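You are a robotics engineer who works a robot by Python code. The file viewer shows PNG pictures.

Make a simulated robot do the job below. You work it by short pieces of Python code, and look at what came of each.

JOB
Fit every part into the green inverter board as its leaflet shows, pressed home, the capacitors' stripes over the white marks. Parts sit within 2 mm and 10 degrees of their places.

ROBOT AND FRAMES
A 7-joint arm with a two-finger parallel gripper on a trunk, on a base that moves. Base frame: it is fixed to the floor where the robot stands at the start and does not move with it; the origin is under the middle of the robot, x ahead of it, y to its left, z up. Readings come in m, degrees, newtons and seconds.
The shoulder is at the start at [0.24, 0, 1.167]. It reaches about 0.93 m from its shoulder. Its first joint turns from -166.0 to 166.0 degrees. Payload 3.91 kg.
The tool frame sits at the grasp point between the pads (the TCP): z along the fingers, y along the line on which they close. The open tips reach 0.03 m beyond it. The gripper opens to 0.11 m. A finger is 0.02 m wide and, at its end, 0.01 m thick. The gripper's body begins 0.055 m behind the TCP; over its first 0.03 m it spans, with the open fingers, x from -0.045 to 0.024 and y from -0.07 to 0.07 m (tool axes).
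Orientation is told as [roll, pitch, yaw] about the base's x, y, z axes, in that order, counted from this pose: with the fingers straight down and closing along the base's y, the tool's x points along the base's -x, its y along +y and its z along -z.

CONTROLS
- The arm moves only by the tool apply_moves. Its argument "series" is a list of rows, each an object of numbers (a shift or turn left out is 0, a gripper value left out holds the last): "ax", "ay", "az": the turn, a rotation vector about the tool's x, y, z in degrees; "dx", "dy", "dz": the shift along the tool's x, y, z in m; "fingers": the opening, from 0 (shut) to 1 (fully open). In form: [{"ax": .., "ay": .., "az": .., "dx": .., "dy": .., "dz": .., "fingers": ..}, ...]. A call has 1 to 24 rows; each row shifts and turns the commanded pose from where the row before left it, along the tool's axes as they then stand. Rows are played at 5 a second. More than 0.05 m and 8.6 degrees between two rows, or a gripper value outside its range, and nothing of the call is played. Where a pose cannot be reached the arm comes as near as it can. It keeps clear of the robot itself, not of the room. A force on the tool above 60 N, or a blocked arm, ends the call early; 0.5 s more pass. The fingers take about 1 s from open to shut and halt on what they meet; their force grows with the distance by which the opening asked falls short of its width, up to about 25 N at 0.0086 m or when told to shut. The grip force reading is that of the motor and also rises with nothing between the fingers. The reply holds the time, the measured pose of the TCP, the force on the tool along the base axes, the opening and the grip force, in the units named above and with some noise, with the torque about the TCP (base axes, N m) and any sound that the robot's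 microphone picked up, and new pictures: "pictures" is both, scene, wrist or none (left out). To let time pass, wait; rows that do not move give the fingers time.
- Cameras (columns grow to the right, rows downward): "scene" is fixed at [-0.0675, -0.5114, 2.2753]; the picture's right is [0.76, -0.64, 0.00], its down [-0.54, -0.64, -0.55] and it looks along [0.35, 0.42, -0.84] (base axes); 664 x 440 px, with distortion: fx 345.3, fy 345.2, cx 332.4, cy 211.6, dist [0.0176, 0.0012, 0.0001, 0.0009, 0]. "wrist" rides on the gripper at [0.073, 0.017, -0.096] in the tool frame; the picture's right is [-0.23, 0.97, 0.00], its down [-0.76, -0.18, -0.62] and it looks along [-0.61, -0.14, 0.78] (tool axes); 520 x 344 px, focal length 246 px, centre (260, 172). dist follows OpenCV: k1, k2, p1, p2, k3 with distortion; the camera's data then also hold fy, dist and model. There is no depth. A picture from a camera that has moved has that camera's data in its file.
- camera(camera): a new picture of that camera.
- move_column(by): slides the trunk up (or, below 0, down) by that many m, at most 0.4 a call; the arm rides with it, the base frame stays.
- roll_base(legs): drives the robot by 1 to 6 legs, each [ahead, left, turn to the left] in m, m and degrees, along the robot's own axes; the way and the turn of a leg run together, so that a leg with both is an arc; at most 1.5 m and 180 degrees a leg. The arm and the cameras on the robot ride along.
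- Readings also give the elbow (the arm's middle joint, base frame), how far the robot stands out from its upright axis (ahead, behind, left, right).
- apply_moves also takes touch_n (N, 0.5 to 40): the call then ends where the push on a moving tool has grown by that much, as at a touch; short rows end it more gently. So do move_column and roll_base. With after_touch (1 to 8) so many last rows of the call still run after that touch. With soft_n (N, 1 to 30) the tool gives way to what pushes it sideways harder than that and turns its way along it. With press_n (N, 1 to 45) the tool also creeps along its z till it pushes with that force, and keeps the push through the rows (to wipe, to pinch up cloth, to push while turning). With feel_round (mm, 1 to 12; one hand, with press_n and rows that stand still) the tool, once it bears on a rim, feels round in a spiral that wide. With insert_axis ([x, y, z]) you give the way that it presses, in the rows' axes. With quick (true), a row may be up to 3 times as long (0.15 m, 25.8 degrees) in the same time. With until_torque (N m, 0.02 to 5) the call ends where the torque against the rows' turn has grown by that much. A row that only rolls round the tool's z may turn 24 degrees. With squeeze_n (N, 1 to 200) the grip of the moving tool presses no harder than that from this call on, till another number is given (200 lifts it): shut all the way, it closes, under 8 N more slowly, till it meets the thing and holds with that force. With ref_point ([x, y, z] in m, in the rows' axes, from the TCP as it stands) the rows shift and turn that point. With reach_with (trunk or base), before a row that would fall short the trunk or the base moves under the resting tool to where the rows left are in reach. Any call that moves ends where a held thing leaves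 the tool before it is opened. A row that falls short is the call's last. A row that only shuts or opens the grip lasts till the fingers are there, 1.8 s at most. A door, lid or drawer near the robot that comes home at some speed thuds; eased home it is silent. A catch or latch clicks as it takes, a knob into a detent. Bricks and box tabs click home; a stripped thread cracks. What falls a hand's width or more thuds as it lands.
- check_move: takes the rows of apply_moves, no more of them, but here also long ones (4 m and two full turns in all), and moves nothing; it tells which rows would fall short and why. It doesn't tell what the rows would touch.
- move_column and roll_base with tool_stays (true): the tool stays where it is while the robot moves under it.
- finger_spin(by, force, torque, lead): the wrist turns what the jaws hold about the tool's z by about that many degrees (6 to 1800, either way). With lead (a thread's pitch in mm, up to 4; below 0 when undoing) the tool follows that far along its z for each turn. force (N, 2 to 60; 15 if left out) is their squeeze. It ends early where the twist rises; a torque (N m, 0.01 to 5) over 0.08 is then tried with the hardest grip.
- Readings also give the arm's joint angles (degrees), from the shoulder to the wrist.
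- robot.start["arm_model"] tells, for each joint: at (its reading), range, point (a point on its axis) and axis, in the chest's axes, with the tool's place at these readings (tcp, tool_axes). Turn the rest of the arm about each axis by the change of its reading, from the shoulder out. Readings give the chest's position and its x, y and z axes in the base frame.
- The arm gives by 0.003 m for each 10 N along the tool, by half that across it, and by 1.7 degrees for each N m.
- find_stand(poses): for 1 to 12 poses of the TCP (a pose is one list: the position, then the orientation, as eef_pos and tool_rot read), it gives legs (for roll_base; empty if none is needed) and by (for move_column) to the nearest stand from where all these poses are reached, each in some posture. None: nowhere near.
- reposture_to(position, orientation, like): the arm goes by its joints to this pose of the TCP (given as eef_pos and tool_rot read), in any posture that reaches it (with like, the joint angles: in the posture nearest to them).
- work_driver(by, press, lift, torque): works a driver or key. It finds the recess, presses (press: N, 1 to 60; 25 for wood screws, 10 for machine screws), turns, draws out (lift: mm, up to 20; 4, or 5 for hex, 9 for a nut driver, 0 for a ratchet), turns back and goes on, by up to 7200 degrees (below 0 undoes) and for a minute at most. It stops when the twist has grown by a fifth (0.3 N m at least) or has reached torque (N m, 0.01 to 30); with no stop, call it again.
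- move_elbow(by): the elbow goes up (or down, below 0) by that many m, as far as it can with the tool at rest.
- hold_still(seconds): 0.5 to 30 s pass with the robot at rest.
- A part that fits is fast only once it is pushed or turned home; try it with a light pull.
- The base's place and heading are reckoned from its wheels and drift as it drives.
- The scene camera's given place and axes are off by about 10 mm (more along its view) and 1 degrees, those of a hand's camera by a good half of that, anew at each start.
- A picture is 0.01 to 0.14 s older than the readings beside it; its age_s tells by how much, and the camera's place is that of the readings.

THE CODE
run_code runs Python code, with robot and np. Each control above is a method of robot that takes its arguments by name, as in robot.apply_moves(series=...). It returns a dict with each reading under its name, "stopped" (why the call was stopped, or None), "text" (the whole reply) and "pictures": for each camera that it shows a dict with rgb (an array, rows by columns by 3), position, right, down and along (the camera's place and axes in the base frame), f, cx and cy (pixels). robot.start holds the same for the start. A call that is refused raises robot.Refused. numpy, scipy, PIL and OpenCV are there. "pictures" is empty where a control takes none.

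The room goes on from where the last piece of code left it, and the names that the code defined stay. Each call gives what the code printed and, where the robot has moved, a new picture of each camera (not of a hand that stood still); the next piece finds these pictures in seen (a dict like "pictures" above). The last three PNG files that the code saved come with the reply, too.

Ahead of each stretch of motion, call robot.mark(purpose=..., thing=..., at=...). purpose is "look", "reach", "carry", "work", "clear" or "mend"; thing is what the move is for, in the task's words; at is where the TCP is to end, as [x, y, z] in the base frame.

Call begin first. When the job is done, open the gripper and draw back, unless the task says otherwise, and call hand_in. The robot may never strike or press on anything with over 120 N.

Request:
begin()

```text
The code runs in /workdir/runs/start0.
clock: 0.0
eef_pos: [0.2255, -0.5369, 1.1779]
tool_rot: [0.0, 0.0, 0.0]
force: [0.1, 0.0, 0.1]
moment: [-0.02, 0.01, 0.03]
opening: 0.1101
gripper_force: 0.0
joint angles: [46.8, 105.7, 74.5, 84.9, -104.9, -106.3, -136.0]
elbow: [0.4523, -0.2727, 1.2766]
trunk travel left (down, up): [-0.682, 0.0]
robot x, y, heading: [0.0001, -0.0084, -0.0]
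stands out: [0.518, 0.34, 0.34, 0.607]
chest position: [0.14, -0.0004, 1.1667]
chest axes: [[1.0, 0.0, 0.0], [0.0, 1.0, 0.0], [0.0, 0.0, 1.0]]
at 0 s; pictures: scene, wrist
```

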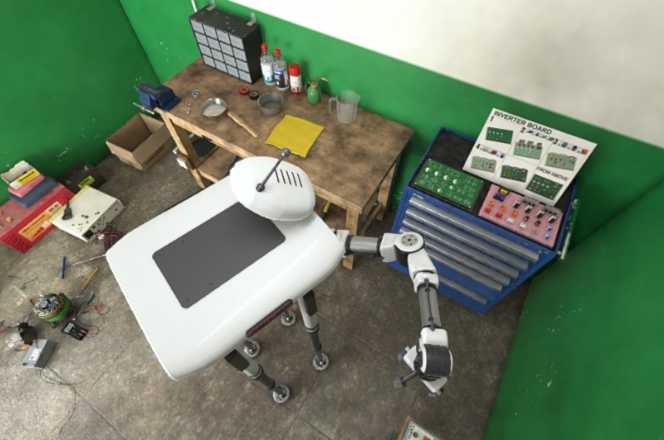

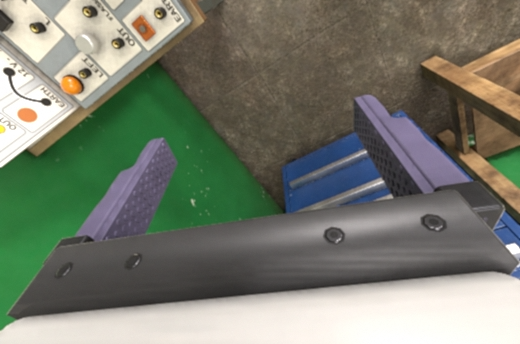

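```python
from PIL import Image
import cv2
s=robot.start
for k,v in s.items():
    if k not in('pictures',): print(k, v)
for c,p in s['pictures'].items():
    print(c,{k:v for k,v in p.items() if k!='rgb'})
im=s['pictures']['scene']['rgb']
Image.fromarray(im[90:280,390:620]).resize((230*5,190*5),Image.LANCZOS).save('a.png')
Image.fromarray(im).resize((664*2,440*2),Image.LANCZOS).save('b.png')
```

```text
stopped None
text clock: 0.0
eef_pos: [0.2255, -0.5369, 1.1779]
tool_rot: [0.0, 0.0, 0.0]
force: [0.1, 0.0, 0.1]
moment: [-0.02, 0.01, 0.03]
opening: 0.1101
gripper_force: 0.0
joint angles: [46.8, 105.7, 74.5, 84.9, -104.9, -106.3, -136.0]
elbow: [0.4523, -0.2727, 1.2766]
trunk travel left (down, up): [-0.682, 0.0]
robot x, y, heading: [0.0001, -0.0084, -0.0]
stands out: [0.518, 0.34, 0.34, 0.607]
chest position: [0.14, -0.0004, 1.1667]
chest axes: [[1.0, 0.0, 0.0], [0.0, 1.0, 0.0], [0.0, 0.0, 1.0]]
clock 0.0
eef_pos [0.2255, -0.5369, 1.1779]
tool_rot [0.0, 0.0, 0.0]
force [0.1, 0.0, 0.1]
moment [-0.02, 0.01, 0.03]
opening 0.1101
gripper_force 0.0
joint angles [46.8, 105.7, 74.5, 84.9, -104.9, -106.3, -136.0]
elbow [0.4523, -0.2727, 1.2766]
trunk travel left (down, up) [-0.682, 0.0]
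robot x, y, heading [0.0001, -0.0084, -0.0]
stands out [0.518, 0.34, 0.34, 0.607]
chest position [0.14, -0.0004, 1.1667]
chest axes [[1.0, 0.0, 0.0], [0.0, 1.0, 0.0], [0.0, 0.0, 1.0]]
arm_model {'at': [46.82, 105.71, 74.5, 84.86, -104.93, -106.31, -136.03], 'range': [[-164.0, 164.0], [-66.0, 124.0], [-147.0, 147.0], [2.0, 147.0], [-164.0, 164.0], [-115.0, 115.0], [-172.0, 172.0]], 'point': [[0.1, 0.0, 0.1], [0.1, 0.0, 0.0], [0.1711, -0.0758, 0.0292], [0.3106, -0.2741, 0.1065], [0.2566, -0.3737, 0.1475], [0.0877, -0.537, 0.2162], [0.0877, -0.5369, 0.1462]], 'axis': [[0.0, 0.0, -1.0], [-0.7292, -0.6843, 0.0], [0.6588, -0.702, 0.2707], [-0.0164, -0.3731, -0.9276], [-0.6902, -0.6671, 0.2805], [-0.6948, 0.7192, 0.0007], [-0.0002, 0.0008, -1.0]], 'slides': [False, False, False, False, False, False, False], 'tcp': [0.0876, -0.5368, 0.0112], 'tool_axes': [[-1.0, -0.0008, 0.0002], [-0.0008, 1.0, 0.0008], [-0.0002, 0.0008, -1.0]]}
scene {'position': array([-0.0675, -0.5114,  2.2753]), 'right': array([ 0.7646, -0.6445,  0.    ]), 'down': array([-0.5395, -0.64  , -0.5471]), 'along': array([ 0.3526,  0.4183, -0.8371]), 'f': 345.3, 'cx': 332.4, 'cy': 211.6, 'fy': 345.2, 'dist': array([0.0176, 0.0012, 0.0001, 0.0009, 0.    ]), 'model': 'radial', 'age_s': 0.079}
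wrist {'position': array([ 0.1562, -0.5204,  1.2733]), 'right': array([0.225 , 0.9743, 0.    ]), 'down': array([ 0.7632, -0.1763,  0.6216]), 'along': array([ 0.6058, -0.1398, -0.7833]), 'f': 245.8, 'cx': 260.0, 'cy': 172.0, 'age_s': 0.052}
at 0 s; pictures: a.png, b.png
```

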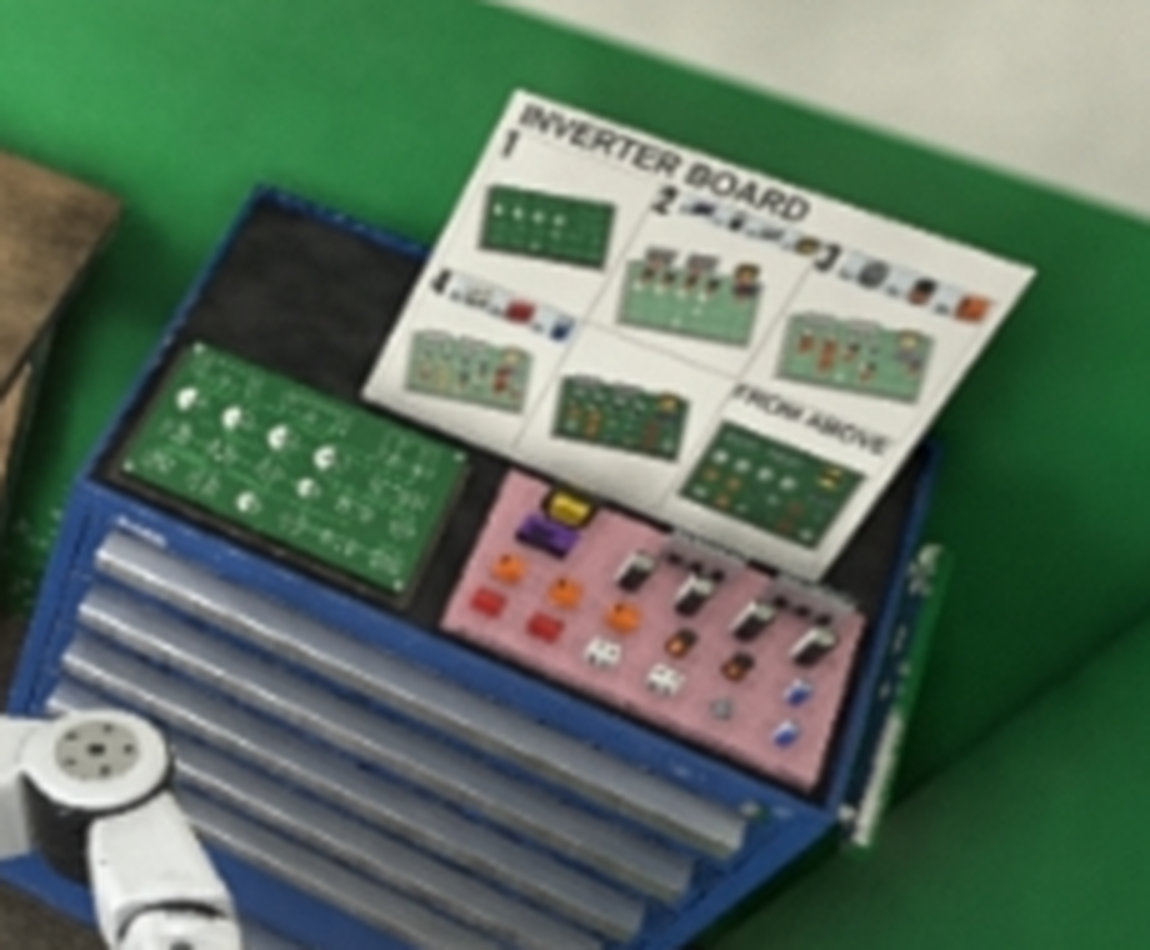

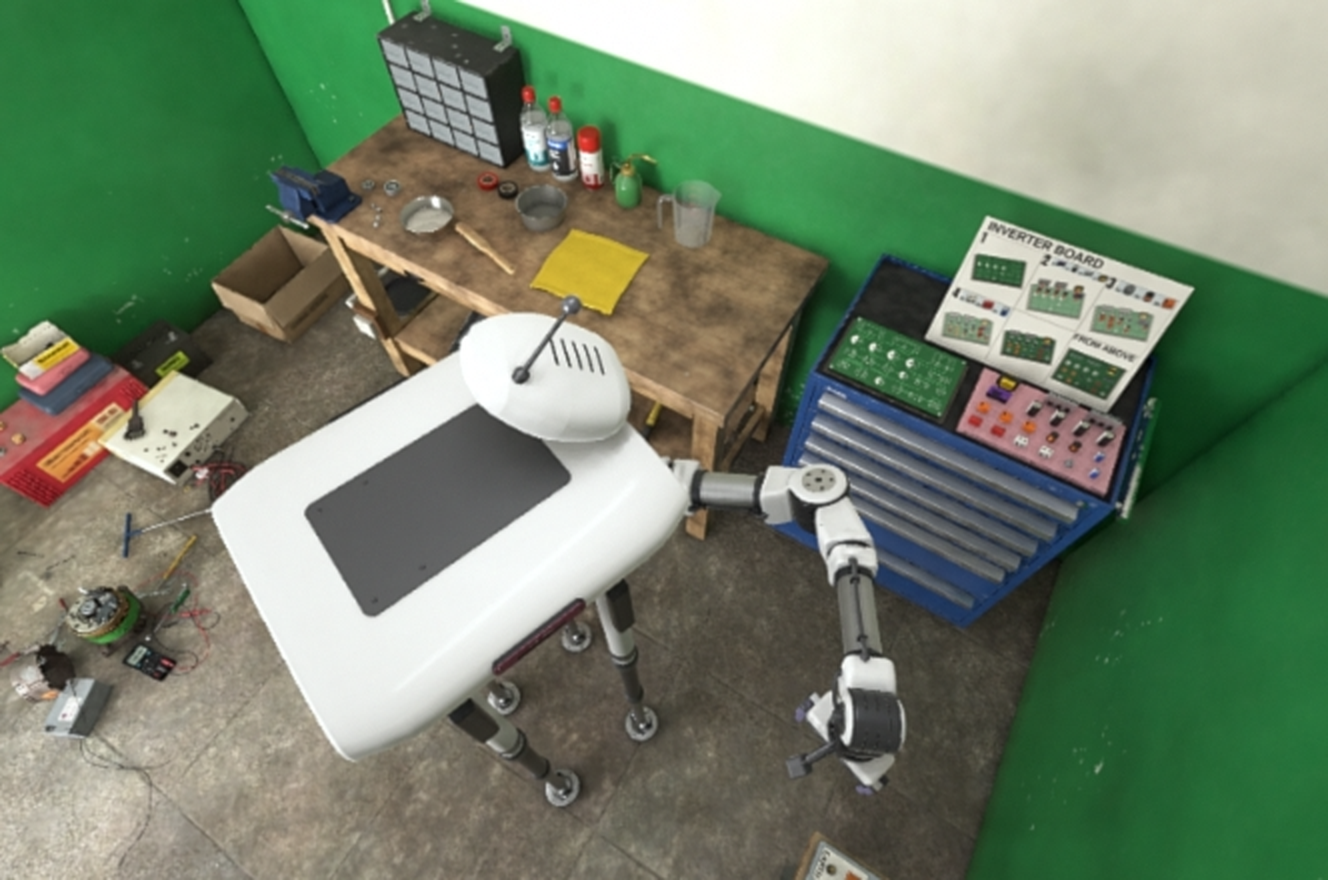

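```python
from scipy.spatial.transform import Rotation as Rot
def ray(p,u,v):
    f=p['f']; fy=p.get('fy',f)
    if 'dist' in p and p['dist'] is not None:
        K=np.array([[f,0,p['cx']],[0,fy,p['cy']],[0,0,1]])
        x,y=cv2.undistortPoints(np.array([[[u,v]]],float),K,np.array(p['dist']))[0,0]
    else:
        x,y=(u-p['cx'])/f,(v-p['cy'])/fy
    d=np.array(p['along'])+x*np.array(p['right'])+y*np.array(p['down'])
    return np.array(p['position']),d/np.linalg.norm(d)
def onz(p,u,v,z):
    o,d=ray(p,u,v); return o+d*(z-o[2])/d[2]
ims=[robot.camera(camera='scene') for i in range(12)]
print(ims[0].keys())
sc=ims[0]['pictures']['scene']
avg=np.mean([i['pictures']['scene']['rgb'].astype(float) for i in ims],0)
SC0=avg
Image.fromarray(avg[90:330,370:620].astype(np.uint8)).resize((250*5,240*5),Image.BICUBIC).save('a.png')
Image.fromarray(avg[100:215,455:605].astype(np.uint8)).resize((150*9,115*9),Image.BICUBIC).save('b.png')
fl=onz(sc,483,313,0); print('floor corner',fl)
for z in [0.7,0.8,0.85,0.9,0.95,1.0]:
    print(z,onz(sc,557,253,z),onz(sc,406,186,z),onz(sc,442,127,z))
```

```text
dict_keys(['stopped', 'text', 'taken', 'pictures'])
floor corner [ 1.1340409 -0.6208182  0.       ]
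0.7 [ 1.29652438 -0.63886157  0.7       ] [1.03064304 0.13830704 0.7       ] [1.55861061 0.31905102 0.7       ]
0.8 [ 1.20993615 -0.63077031  0.8       ] [0.96093295 0.09706365 0.8       ] [1.45538516 0.26633401 0.8       ]
0.85 [ 1.16664203 -0.62672468  0.85      ] [0.92607791 0.07644196 0.85      ] [1.40377243 0.2399755  0.85      ]
0.9 [ 1.12334792 -0.62267905  0.9       ] [0.89122286 0.05582027 0.9       ] [1.3521597 0.213617  0.9      ]
0.95 [ 1.0800538  -0.61863343  0.95      ] [0.85636782 0.03519857 0.95      ] [1.30054697 0.1872585  0.95      ]
1.0 [ 1.03675969 -0.6145878   1.        ] [0.82151277 0.01457688 1.        ] [1.24893424 0.16089999 1.        ]
at 0 s; pictures: a.png, b.png
```

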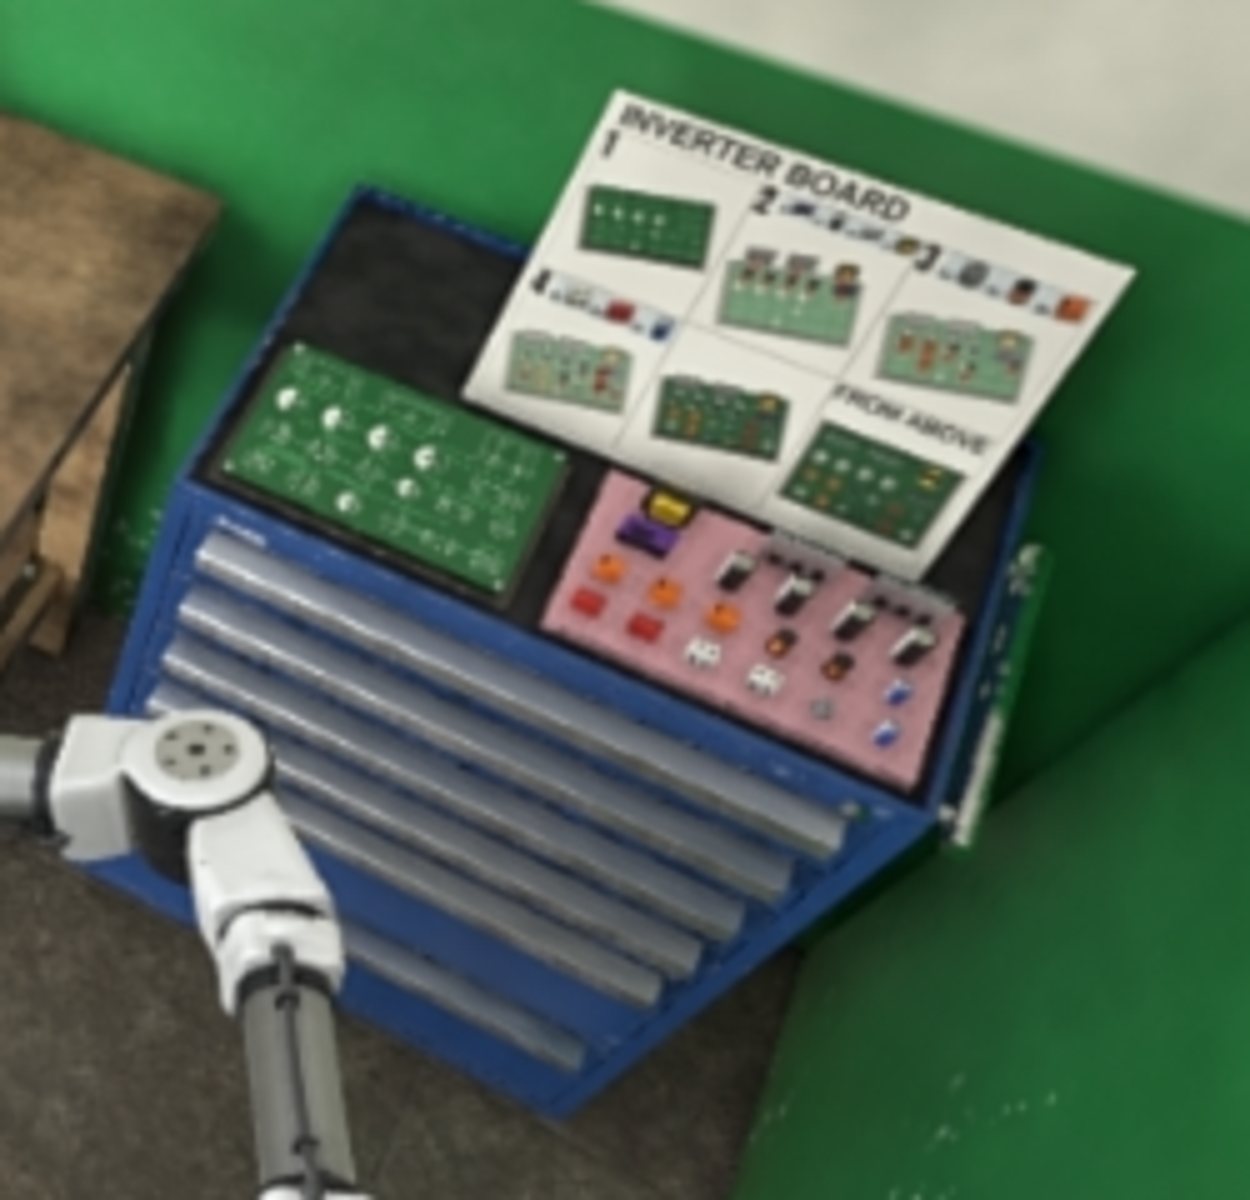

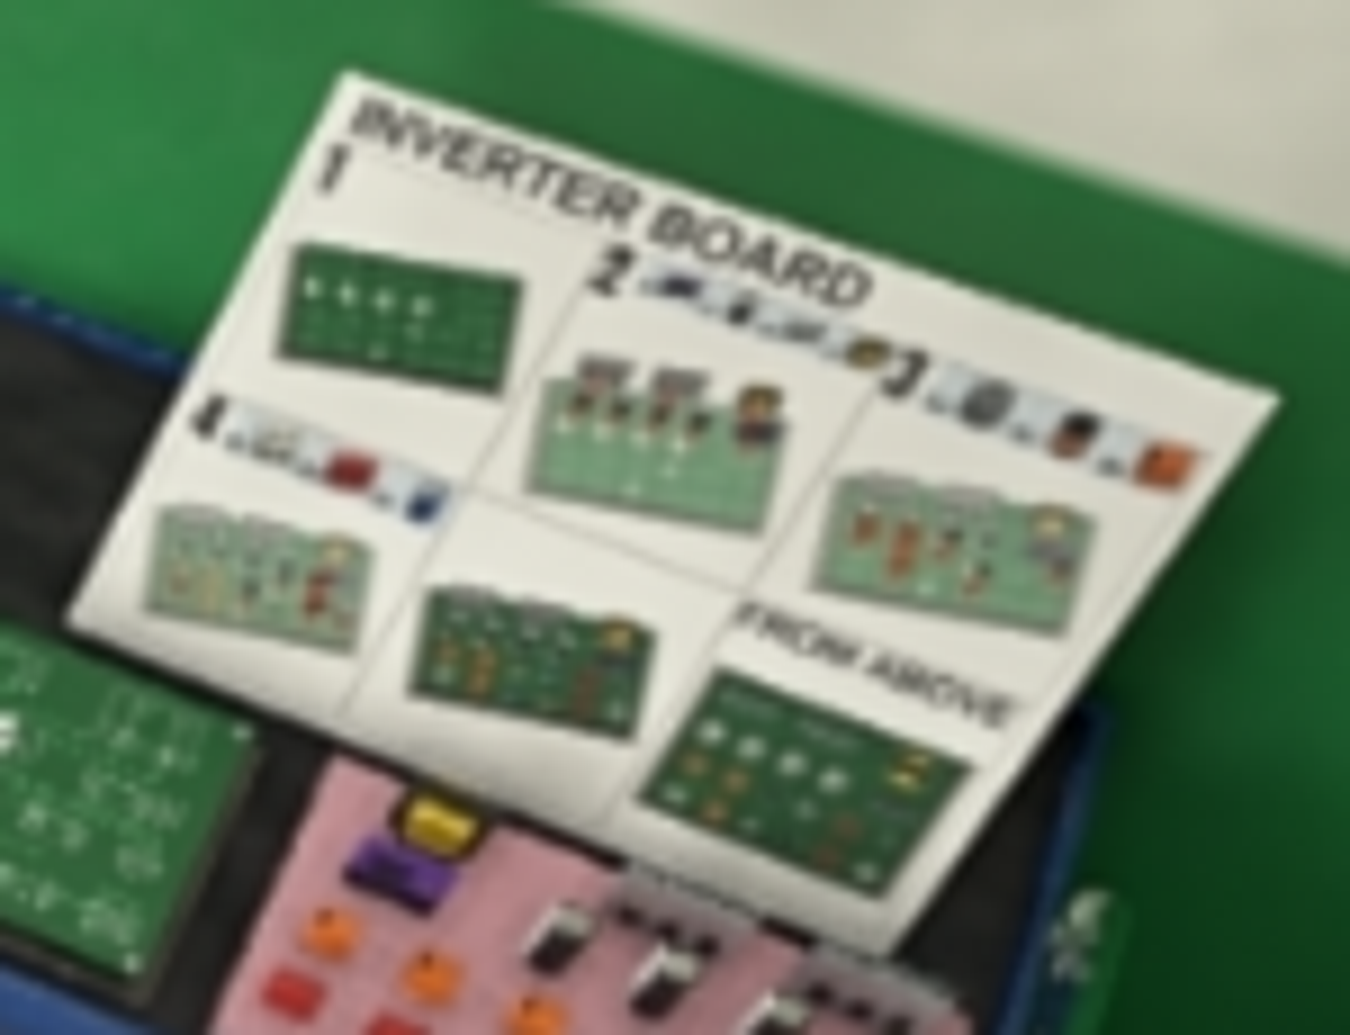

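```python
import time
np.set_printoptions(precision=4,suppress=True,linewidth=160)
th=np.radians(18.9); ex=np.array([np.cos(th),np.sin(th),0]); ey=np.array([-np.sin(th),np.cos(th),0])
def cab(P): return np.array([P@ex,P@ey,P[2]])
for n,(u,v,z) in dict(wall1=(531,280,0),wall2=(519,330,0),wall3=(485,438,0),benchleg=(349,268,0),benchleg2=(381,220,0),box0=(408,417,0),box1=(408,417,0.1),box2=(408,417,0.2),
    cabFR=(557,252,0.95),cabFL=(406,186,0.95),cabBL=(442,127,0.95),cabBR=(578,179,0.95),
    b1=(430,158,0.97),b2=(484,181,0.97),b3=(470,208,0.97),b4=(414,184,0.97),f1=(492,184,0.97),f2=(563,213,0.97),f3=(553,247,0.97),f4=(478,215,0.97),
    l1=(463,169,0.96),l2=(554,206,0.96)).items():
    P=onz(sc,u,v,z); print(n,P,cab(P))
# leaflet top corners: same ey as bottom corners
for (u,v),(u2,v2) in [((493.5,108),(463,169)),((597,144),(554,206))]:
    y=cab(onz(sc,u2,v2,0.96))[1]; o,d=ray(sc,u,v); t=(y-o@ey)/(d@ey); print(cab(o+t*d))
print(cab(np.array(s['eef_pos'])))
Image.fromarray(avg[240:440,330:630].astype(np.uint8)).resize((300*4,200*4),Image.BICUBIC).save('a.png')
```

```text
wall1 [ 1.5769 -0.6925  0.    ] [ 1.2675 -1.166   0.    ]
wall2 [ 1.2192 -0.8329  0.    ] [ 0.8837 -1.1829  0.    ]
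wall3 [ 0.575  -1.0412  0.    ] [ 0.2067 -1.1713  0.    ]
benchleg [0.6723 0.1833 0.    ] [ 0.6954 -0.0444  0.    ]
benchleg2 [1.1285 0.3236 0.    ] [ 1.1725 -0.0594  0.    ]
box0 [ 0.3246 -0.7063  0.    ] [ 0.0783 -0.7734  0.    ]
box1 [ 0.3073 -0.6978  0.1   ] [ 0.0647 -0.7597  0.1   ]
box2 [ 0.2901 -0.6892  0.2   ] [ 0.0512 -0.746   0.2   ]
cabFR [ 1.0843 -0.6161  0.95  ] [ 0.8263 -0.9341  0.95  ]
cabFL [0.8564 0.0352 0.95  ] [ 0.8216 -0.2441  0.95  ]
cabBL [1.3005 0.1873 0.95  ] [ 1.2911 -0.2441  0.95  ]
cabBR [ 1.5192 -0.4697  0.95  ] [ 1.2851 -0.9364  0.95  ]
b1 [1.0632 0.0711 0.97  ] [ 1.029  -0.2771  0.97  ]
b2 [ 1.1477 -0.1917  0.97  ] [ 1.0237 -0.5532  0.97  ]
b3 [ 0.9714 -0.2459  0.97  ] [ 0.8394 -0.5473  0.97  ]
b4 [0.8802 0.0107 0.97  ] [ 0.8362 -0.275   0.97  ]
f1 [ 1.1615 -0.227   0.97  ] [ 1.0253 -0.591   0.97  ]
f2 [ 1.2641 -0.5278  0.97  ] [ 1.025  -0.9088  0.97  ]
f3 [ 1.0756 -0.5915  0.97  ] [ 0.8261 -0.908   0.97  ]
f4 [ 0.968  -0.2923  0.97  ] [ 0.8212 -0.5901  0.97  ]
l1 [ 1.1406 -0.0771  0.96  ] [ 1.0541 -0.4424  0.96  ]
l2 [ 1.2785 -0.4817  0.96  ] [ 1.0535 -0.8698  0.96  ]
[ 1.1909 -0.4424  1.2367]
[ 1.2046 -0.8698  1.2236]
[ 0.0394 -0.581   1.1779]
at 0 s; pictures: a.png
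```

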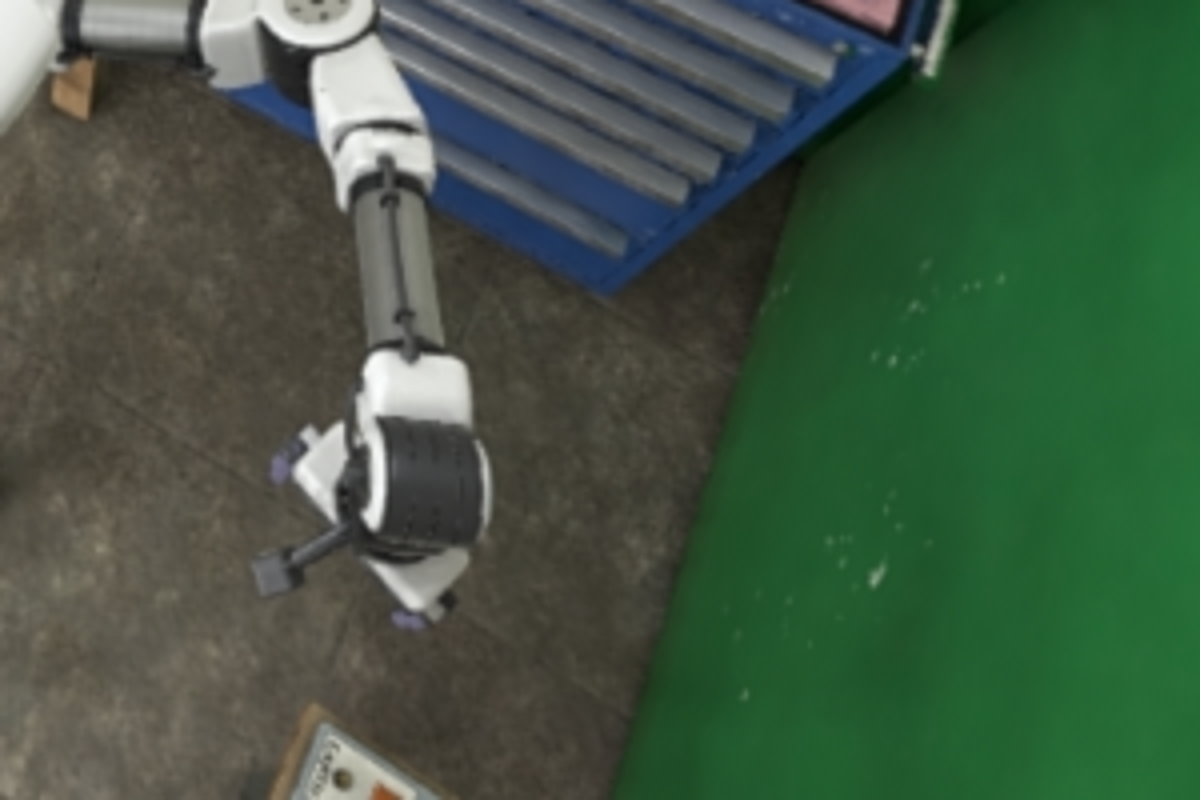

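```python
wr=s['pictures']['wrist']
def tri(obs):
    A=np.zeros((3,3));b=np.zeros(3)
    for p,u,v in obs:
        o,d=ray(p,u,v);M=np.eye(3)-np.outer(d,d);A+=M;b+=M@o
    P=np.linalg.solve(A,b)
    res=[np.linalg.norm(np.cross(P-ray(p,u,v)[0],ray(p,u,v)[1])) for p,u,v in obs]
    return P,np.array(res)
P,r=tri([(sc,409,416),(wr,206,18)]);print(P,r,cab(P))
P,r=tri([(sc,415.5,434.5),(wr,160,13)]);print(P,r,cab(P))
for z in [0.1,0.3,0.5,0.7]:
    print(z,cab(onz(wr,206,18,z)),cab(onz(wr,38,156,z)),cab(onz(sc,409,416,z)))
for u,v in [(282,394),(321,362),(253,349),(288,318)]:
    print(onz(sc,u,v,0.03))
for u,v in [(178,379),(106,257),(343,250),(240,165)]:
    print([onz(sc,u,v,z) for z in (1.3,1.4,1.5)])
Image.fromarray(avg[140:420,90:370].astype(np.uint8)).resize((280*4,280*4),Image.BICUBIC).save('a.png')
Image.fromarray(wr['rgb']).resize((520*2,344*2),Image.BICUBIC).save('b.png')
```

```text
[ 0.1983 -0.6389  0.7288] [0.0078 0.0078] [-0.0193 -0.6687  0.7288]
[ 0.1661 -0.6901  0.8   ] [0.002 0.002] [-0.0664 -0.7067  0.8   ]
0.1 [-0.0256 -0.7987  0.1   ] [-0.0104 -2.0644  0.1   ] [ 0.0718 -0.7624  0.1   ]
0.3 [-0.0248 -0.7551  0.3   ] [-0.0122 -1.8051  0.3   ] [ 0.0441 -0.7348  0.3   ]
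0.5 [-0.024  -0.7115  0.5   ] [-0.014  -1.5457  0.5   ] [ 0.0164 -0.7072  0.5   ]
0.7 [-0.0232 -0.6679  0.7   ] [-0.0157 -1.2864  0.7   ] [-0.0113 -0.6796  0.7   ]
[-0.1518 -0.1607  0.03  ]
[ 0.1269 -0.1735  0.03  ]
[-0.1458  0.1537  0.03  ]
[0.1299 0.1679 0.03  ]
[array([-0.2863, -0.16  ,  1.3   ]), array([-0.2639, -0.196 ,  1.4   ]), array([-0.2415, -0.232 ,  1.5   ])]
[array([-0.2994,  0.2987,  1.3   ]), array([-0.2756,  0.2157,  1.4   ]), array([-0.2519,  0.1326,  1.5   ])]
[array([ 0.2758, -0.1558,  1.3   ]), array([ 0.2406, -0.1923,  1.4   ]), array([ 0.2054, -0.2288,  1.5   ])]
[array([0.2148, 0.3535, 1.3   ]), array([0.1858, 0.2648, 1.4   ]), array([0.1569, 0.1762, 1.5   ])]
at 0 s; pictures: a.png, b.png
```

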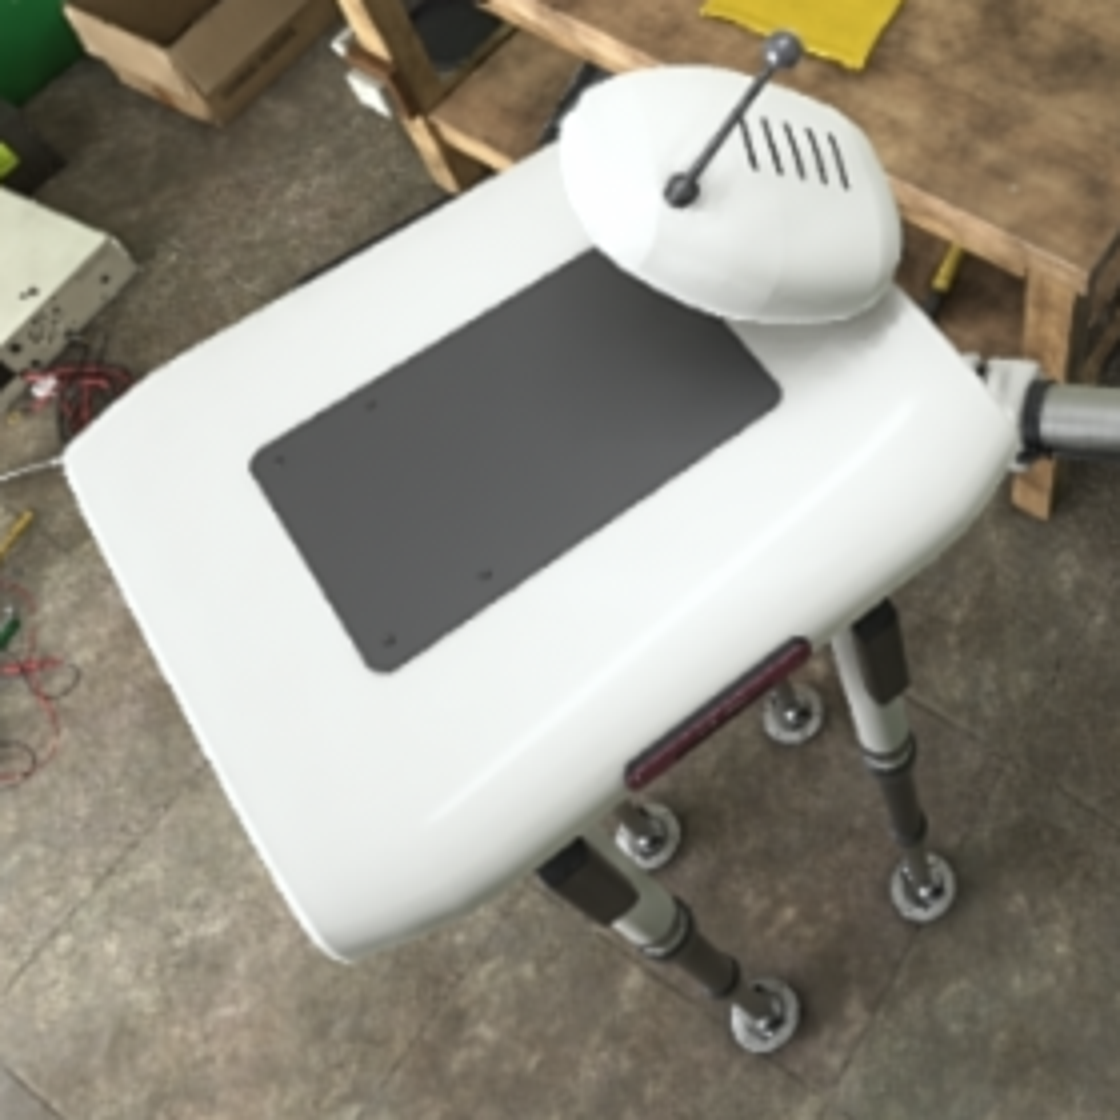

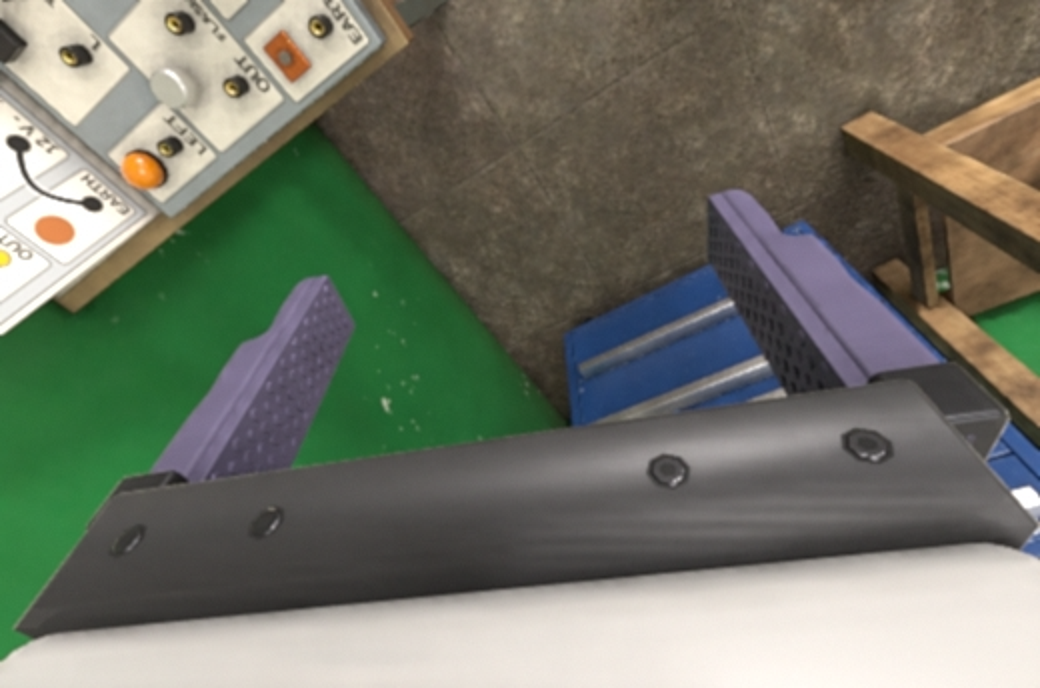

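```python
import pickle, os
from scipy.spatial.transform import Slerp
from scipy.interpolate import CubicSpline, PchipInterpolator
R0=np.diag([-1.,1,-1])
def Rof(rpy): return Rot.from_euler('xyz',rpy,degrees=True).as_matrix()@R0
def rpyof(R): return Rot.from_matrix(R@R0.T).as_euler('xyz',degrees=True)
ST={'last':s}
LOG=[]
def upd(r):
    ST['last']=r; LOG.append({k:v for k,v in r.items() if k not in('pictures','text')}); return r
def cur():
    r=ST['last']; return np.array(r['eef_pos'],float),Rof(r['tool_rot'])
def rows_from(poses,p0,Rr,fing=None):
    rows=[];p=p0.copy();R=Rr.copy()
    for i,(q,Q) in enumerate(poses):
        d=R.T@(q-p); a=Rot.from_matrix(R.T@Q).as_rotvec(degrees=True)
        row=dict(dx=float(d[0]),dy=float(d[1]),dz=float(d[2]),ax=float(a[0]),ay=float(a[1]),az=float(a[2]))
        if fing is not None and fing[i] is not None: row['fingers']=float(np.clip(fing[i],0,1))
        rows.append(row);p=q;R=Q
    return rows
def show(r,keys=('clock','stopped','eef_pos','tool_rot','force','moment','opening','gripper_force','joint angles','elbow')):
    print({k:r.get(k) for k in keys})
    extra=[l for l in r['text'].split('\n') if l.split(':')[0] not in ('clock','eef_pos','tool_rot','force','moment','opening','gripper_force','joint angles','elbow','trunk travel left (down, up)','robot x, y, heading','stands out','chest position','chest axes')]
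    if extra: print('   ',extra)
am=s['arm_model']
def fk(q):
    T=np.eye(4);pts=[]
    for i in range(7):
        a=np.array(am['axis'][i]);a/=np.linalg.norm(a);c=np.array(am['point'][i])
        pts.append(T[:3,:3]@c+T[:3,3])
        Ri=Rot.from_rotvec(a*np.radians(q[i]-am['at'][i])).as_matrix()
        Ti=np.eye(4);Ti[:3,:3]=Ri;Ti[:3,3]=c-Ri@c;T=T@Ti
    return T[:3,:3]@np.array(am['tcp'])+T[:3,3],T[:3,:3]@np.array(am['tool_axes']).T,pts
stand=np.array([0.404,-0.348,0])
def b(X,Y,Z): return X*ex+Y*ey+np.array([0,0,Z])
look=b(0.915,-0.66,1.215); Rlook=Rof([0,-33,18.9+13])
print(look, look-stand)
p0,Rr=cur()
def path(p0,Rr,pts,R1,step=0.04,ang=7.5,n=None,rot_span=(0,1)):
    P=np.array([p0]+list(pts)); L=np.r_[0,np.cumsum(np.linalg.norm(np.diff(P,axis=0),axis=1))+1e-9*np.arange(1,len(P))]
    f=PchipInterpolator(L/L[-1],P) if len(P)>2 else (lambda t:P[0]+np.outer(t,P[1]-P[0]))
    rv=Rot.from_matrix(R1@Rr.T).as_rotvec()
    for k in (range(1,60) if n is None else [n]):
        t=np.arange(k+1)/k; u=0.45*t+0.55*(3*t*t-2*t**3)
        Q=f(u); w=np.clip((u-rot_span[0])/(rot_span[1]-rot_span[0]),0,1)
        if np.linalg.norm(np.diff(Q,axis=0),axis=1).max()<=step and np.degrees(np.linalg.norm(rv))*np.diff(w).max()<=ang: break
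    return [(Q[i],Rot.from_rotvec(rv*w[i]).as_matrix()@Rr) for i in range(1,k+1)]
tgt=look-stand
ps=path(p0,Rr,[np.array([0.5,-0.36,1.2]),tgt],Rlook,step=0.048)
rows=rows_from(ps,p0,Rr); print(len(rows))
print(robot.check_move(series=rows)['text'])
```

```text
[ 1.0795 -0.328   1.215 ] [0.6755 0.02   1.215 ]
19
every row is in reach
at 0 s; pictures: scene, wrist
```

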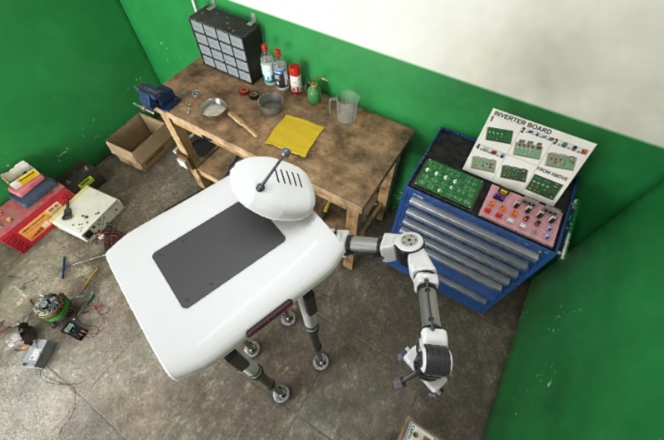

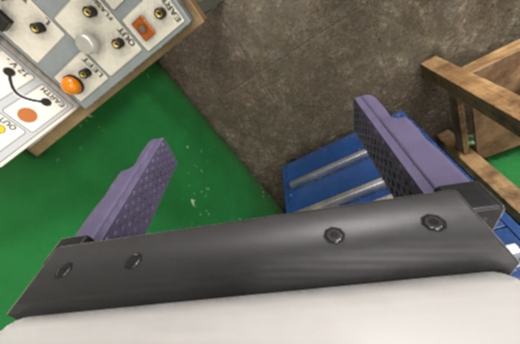

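```python
def Rz(a): return Rot.from_euler('z',a,degrees=True).as_matrix()
def Ry(a): return Rot.from_euler('y',a,degrees=True).as_matrix()
look=b(0.94,-0.66,1.25); Rlook=Rz(18.9)@Ry(-29)@Rz(13)@R0
tgt=look-stand+np.array([0,-0.0084,0])
p0,Rr=cur()
ps=path(p0,Rr,[np.array([0.52,-0.36,1.22]),tgt],Rlook,step=0.048)
n=len(ps)
rows=rows_from(ps,p0,Rr,[max(0,1-(i+1)/(n-4)) for i in range(n)])
print(robot.check_move(series=rows)['text'])
robot.mark(purpose='reach',thing='parts and leaflet on the blue cabinet',at=list(map(float,tgt)))
r=upd(robot.apply_moves(series=rows,pictures='both')); show(r); print(r['stands out'])
w1=r['pictures']['wrist']
```

```text
every row is in reach
{'clock': 4.6, 'stopped': None, 'eef_pos': [0.6997, 0.0197, 1.2499], 'tool_rot': [-7.3, -28.2, 33.5], 'force': [-0.3, -0.7, -0.8], 'moment': [0.01, 0.0, -0.01], 'opening': 0.0001, 'gripper_force': 17.7, 'joint angles': [-59.8, 107.2, 58.4, 114.3, -90.6, -103.8, -87.8], 'elbow': [0.4378, 0.277, 1.2934]}
    ["joints allow a turn about the tool's z of: [260.0, -80.0]"]
[0.725, 0.34, 0.344, 0.34]
at 5 s; pictures: scene, wrist
```

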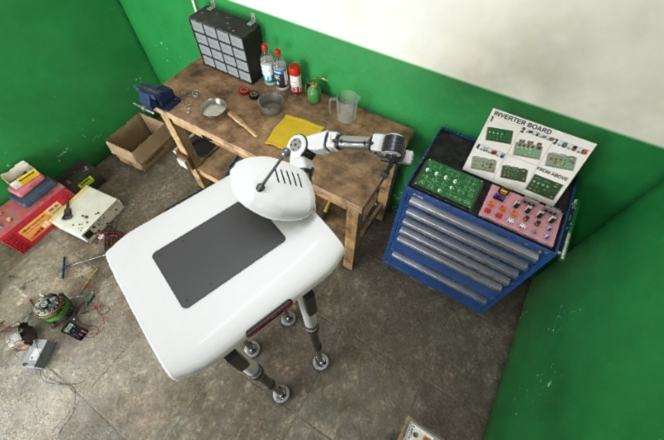

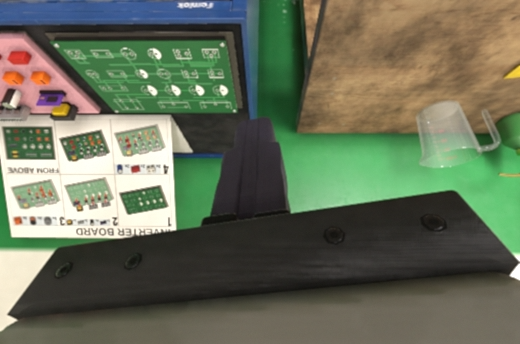

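```python
def shot(n=6):
    ps=[robot.camera(camera='wrist')['pictures']['wrist'] for i in range(n)]
    p=dict(ps[0]); p['rgb']=np.mean([q['rgb'].astype(np.float32) for q in ps],0)
    for k in('position','right','down','along'): p[k]=np.mean([q[k] for q in ps],0)
    p['sd']=np.std([np.r_[q['position'],q['along']] for q in ps],0)
    p['eef']=np.array(ST['last']['eef_pos']); p['rot']=np.array(ST['last']['tool_rot']); p['open']=ST['last']['opening']
    return p
def crop(p,u0,v0,u1,v1,k,name,flip=False,grid=0,gamma=1.0):
    im=p['rgb'] if isinstance(p,dict) else p
    a=255*(np.clip(im[v0:v1,u0:u1],0,255)/255.)**gamma
    a=cv2.resize(a.astype(np.float32),None,fx=k,fy=k,interpolation=cv2.INTER_CUBIC); a=np.ascontiguousarray(np.clip(a,0,255).astype(np.uint8))
    if grid:
        for u in range(-(-u0//grid)*grid,u1,grid):
            x=int((u-u0+.5)*k); cv2.line(a,(x,0),(x,8),(255,255,0),1); cv2.putText(a,str(u),(x-10,20),0,0.4,(255,255,0),1)
        for v in range(-(-v0//grid)*grid,v1,grid):
            y=int((v-v0+.5)*k); cv2.line(a,(0,y),(8,y),(255,255,0),1); cv2.putText(a,str(v),(10,y+4),0,0.4,(255,255,0),1)
    if flip: a=a[::-1,::-1]
    if name: Image.fromarray(a).save(name)
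    return a
W={}
W['far']=shot(8); print(W['far']['sd'])
crop(W['far'],0,0,270,250,5,'a.png',flip=True)
w=W['far']
for n,a,c in [('bFL',(414,184),(229,39)),('bBL',(429.5,158),(239,112)),('bBR',(484,181),(112,113)),('bFR',(470,208),(52,40)),('lBL',(463,169),(171,115)),('lTL',(493.5,108),(176,240))]:
    P,res=tri([(sc,*a),(w,*c)]); print(n,cab(P),res)
```

```text
[0. 0. 0. 0. 0. 0.]
bFL [ 0.8803 -0.2664  0.9074] [0.0054 0.0054]
bBL [ 1.0862 -0.2661  0.9095] [0.0002 0.0002]
bBR [ 1.0344 -0.5553  0.9538] [0.0037 0.0037]
bFR [ 0.8469 -0.5482  0.9507] [0.0064 0.0064]
lBL [ 1.0935 -0.4429  0.9162] [0.0027 0.0027]
lTL [ 1.2274 -0.4387  1.2129] [0.004 0.004]
at 5 s; pictures: a.png
```

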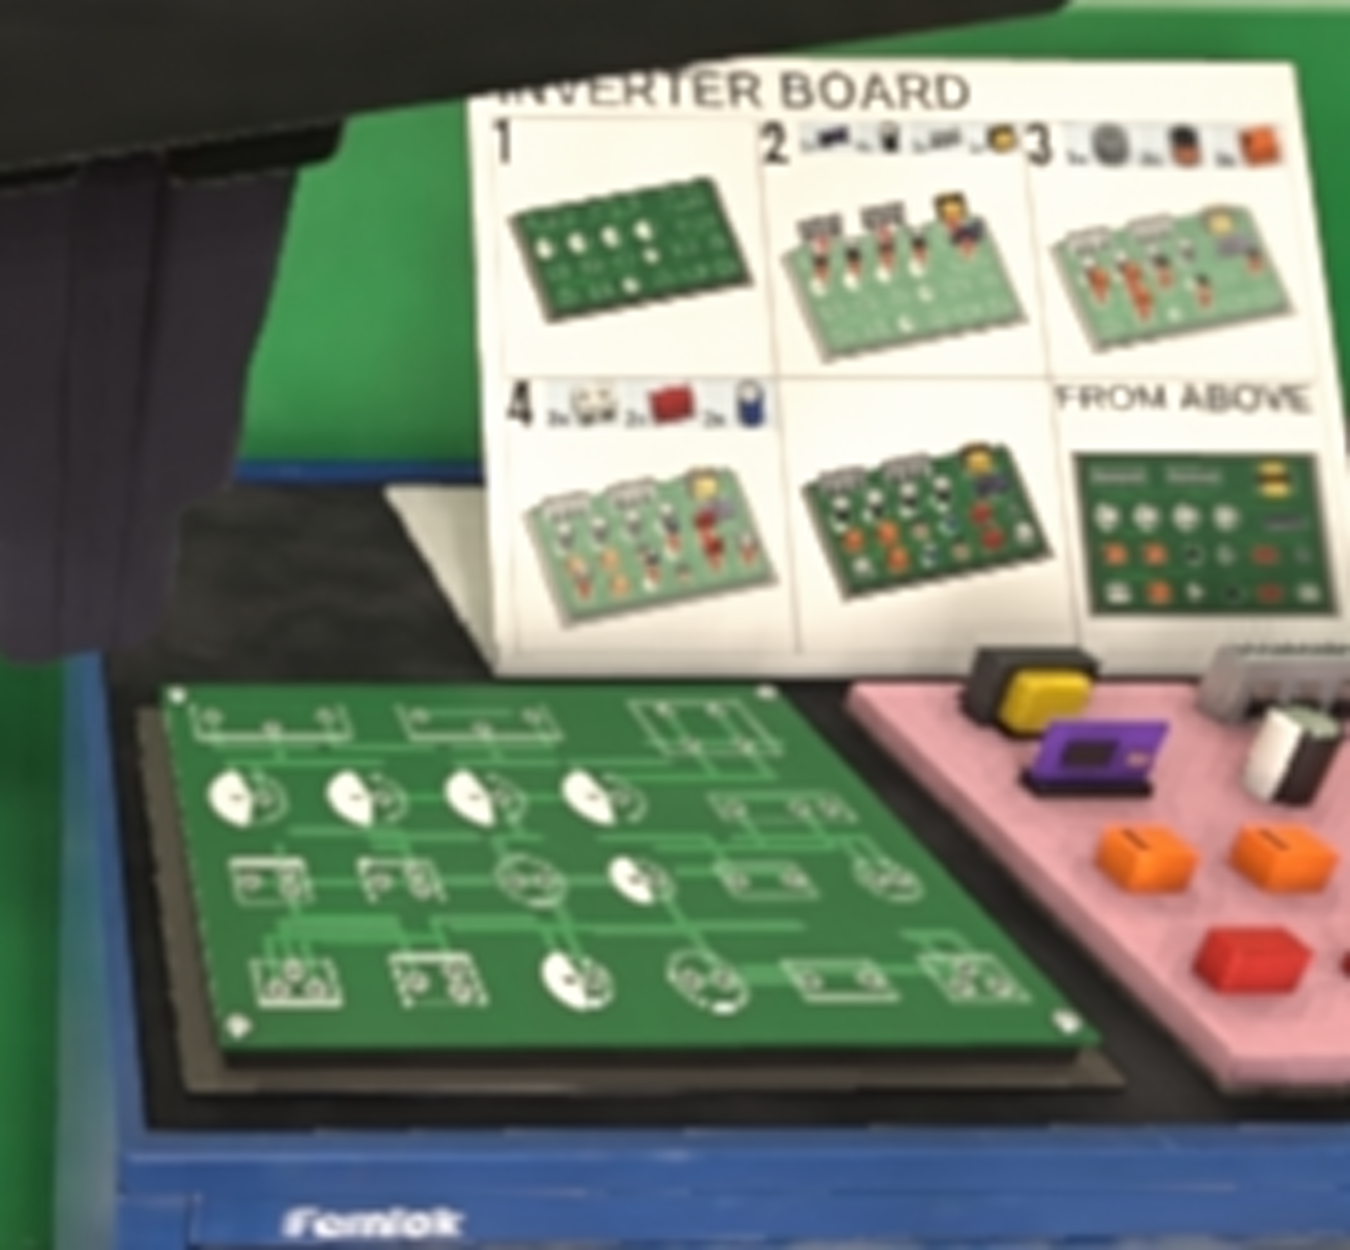

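```python
robot.mark(purpose='reach',thing='parts and leaflet on the blue cabinet',at=[1.123,-0.313,1.25])
r=upd(robot.roll_base(legs=[[0.423,-0.333,0]])); show(r); print(r['robot x, y, heading'],r['chest position'],r['chest axes'])
W['over']=shot(10)
crop(W['over'],0,0,520,260,3,'a.png',flip=True)
```

```text
{'clock': 8.1, 'stopped': None, 'eef_pos': [1.1285, -0.3062, 1.2505], 'tool_rot': [-7.2, -28.2, 33.9], 'force': [-0.6, -0.2, -0.2], 'moment': [-0.01, 0.05, 0.01], 'opening': 0.0001, 'gripper_force': 17.7, 'joint angles': [-59.7, 107.3, 58.4, 114.2, -90.7, -103.8, -87.8], 'elbow': [0.8634, -0.0513, 1.2937]}
[0.4255, -0.3285, 0.7] [0.5678, -0.33, 1.1673] [[1.0, 0.0066, -0.0004], [-0.0066, 1.0, 0.0002], [0.0004, -0.0002, 1.0]]
at 8 s; pictures: scene, wrist, a.png
```

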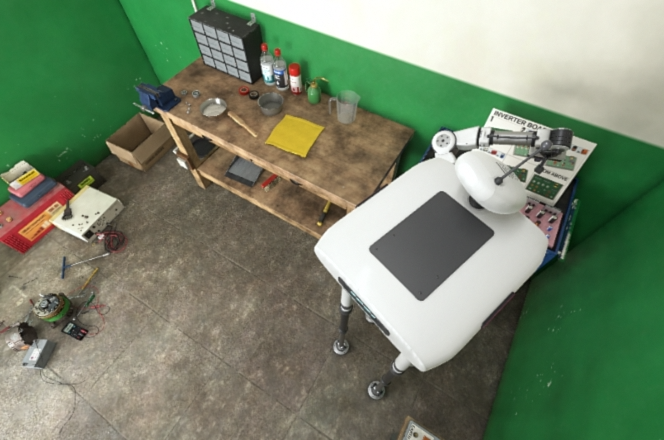

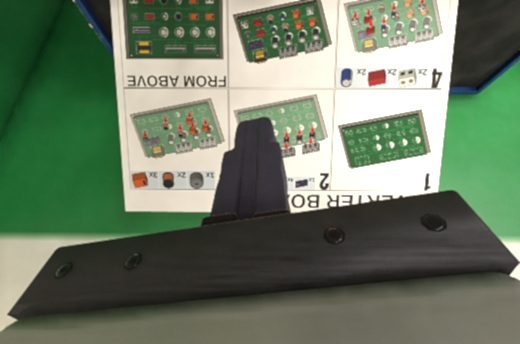

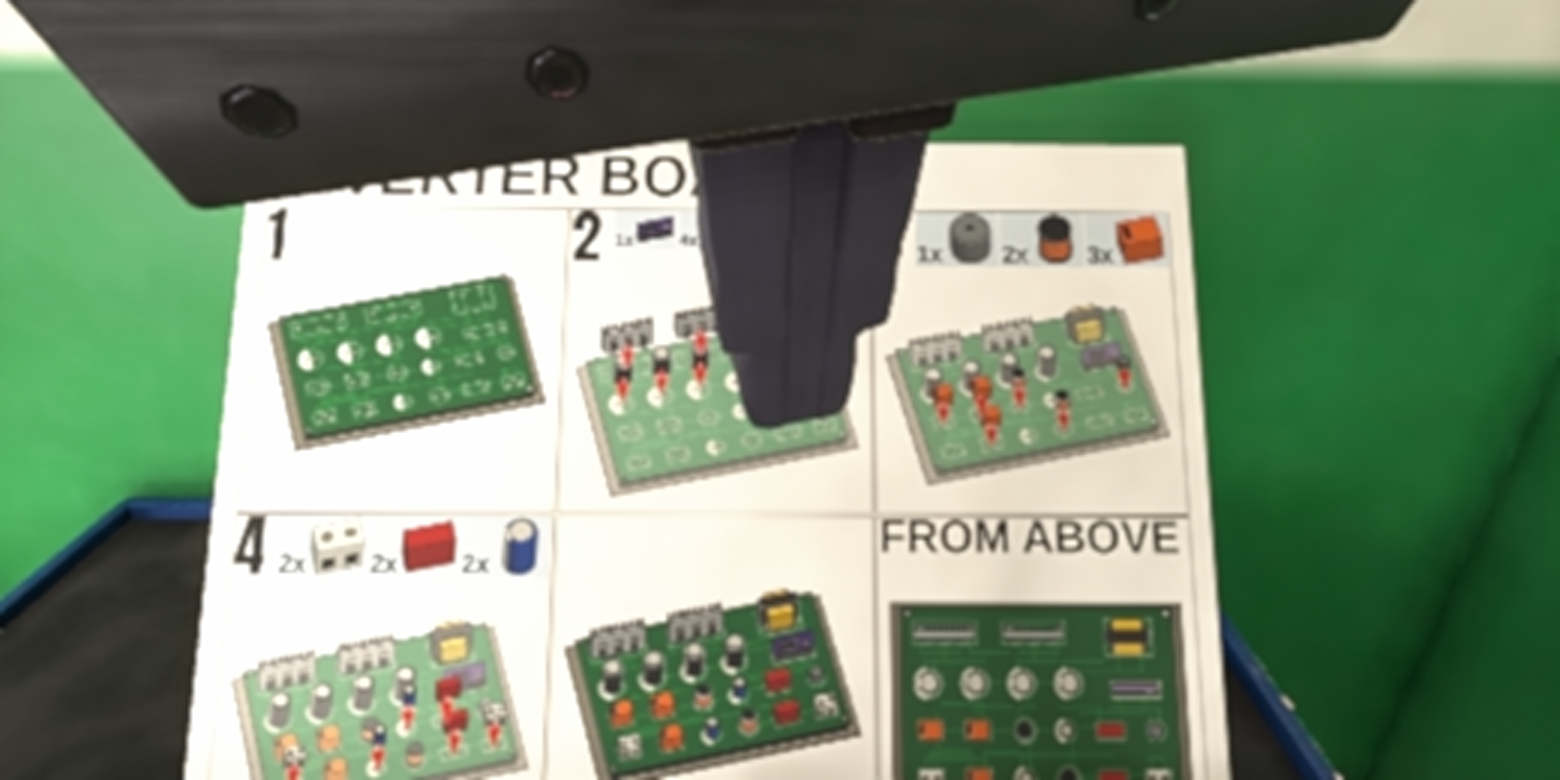

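```python
w=W['over']
crop(w,115,0,345,95,6,'a.png',flip=True)
crop(w,120,85,345,200,6,'b.png',flip=True)
crop(w,335,0,460,180,7,'c.png',flip=True)
wf=W['far']
for n,a,c in [('mid1',(116.5,174.3),(229,88.5)),('mid0',(60,174),(229,88.5)),('mid2',(116.0,174.3),(335,88.8)),('TR',(10.5,237),(125,211.5))]:
    P,res=tri([(wf,*a),(w,*c)]); print(n,cab(P),res)
```

```text
mid1 [ 1.2662 -0.696   0.9804] [0.0375 0.0375]
mid0 [ 1.1083 -0.6965  1.0753] [0.0017 0.0017]
mid2 [ 1.1081 -0.56    1.0762] [0.0014 0.0014]
TR [ 1.1921 -0.8433  1.2148] [0.0028 0.0028]
at 8 s; pictures: a.png, b.png, c.png
```

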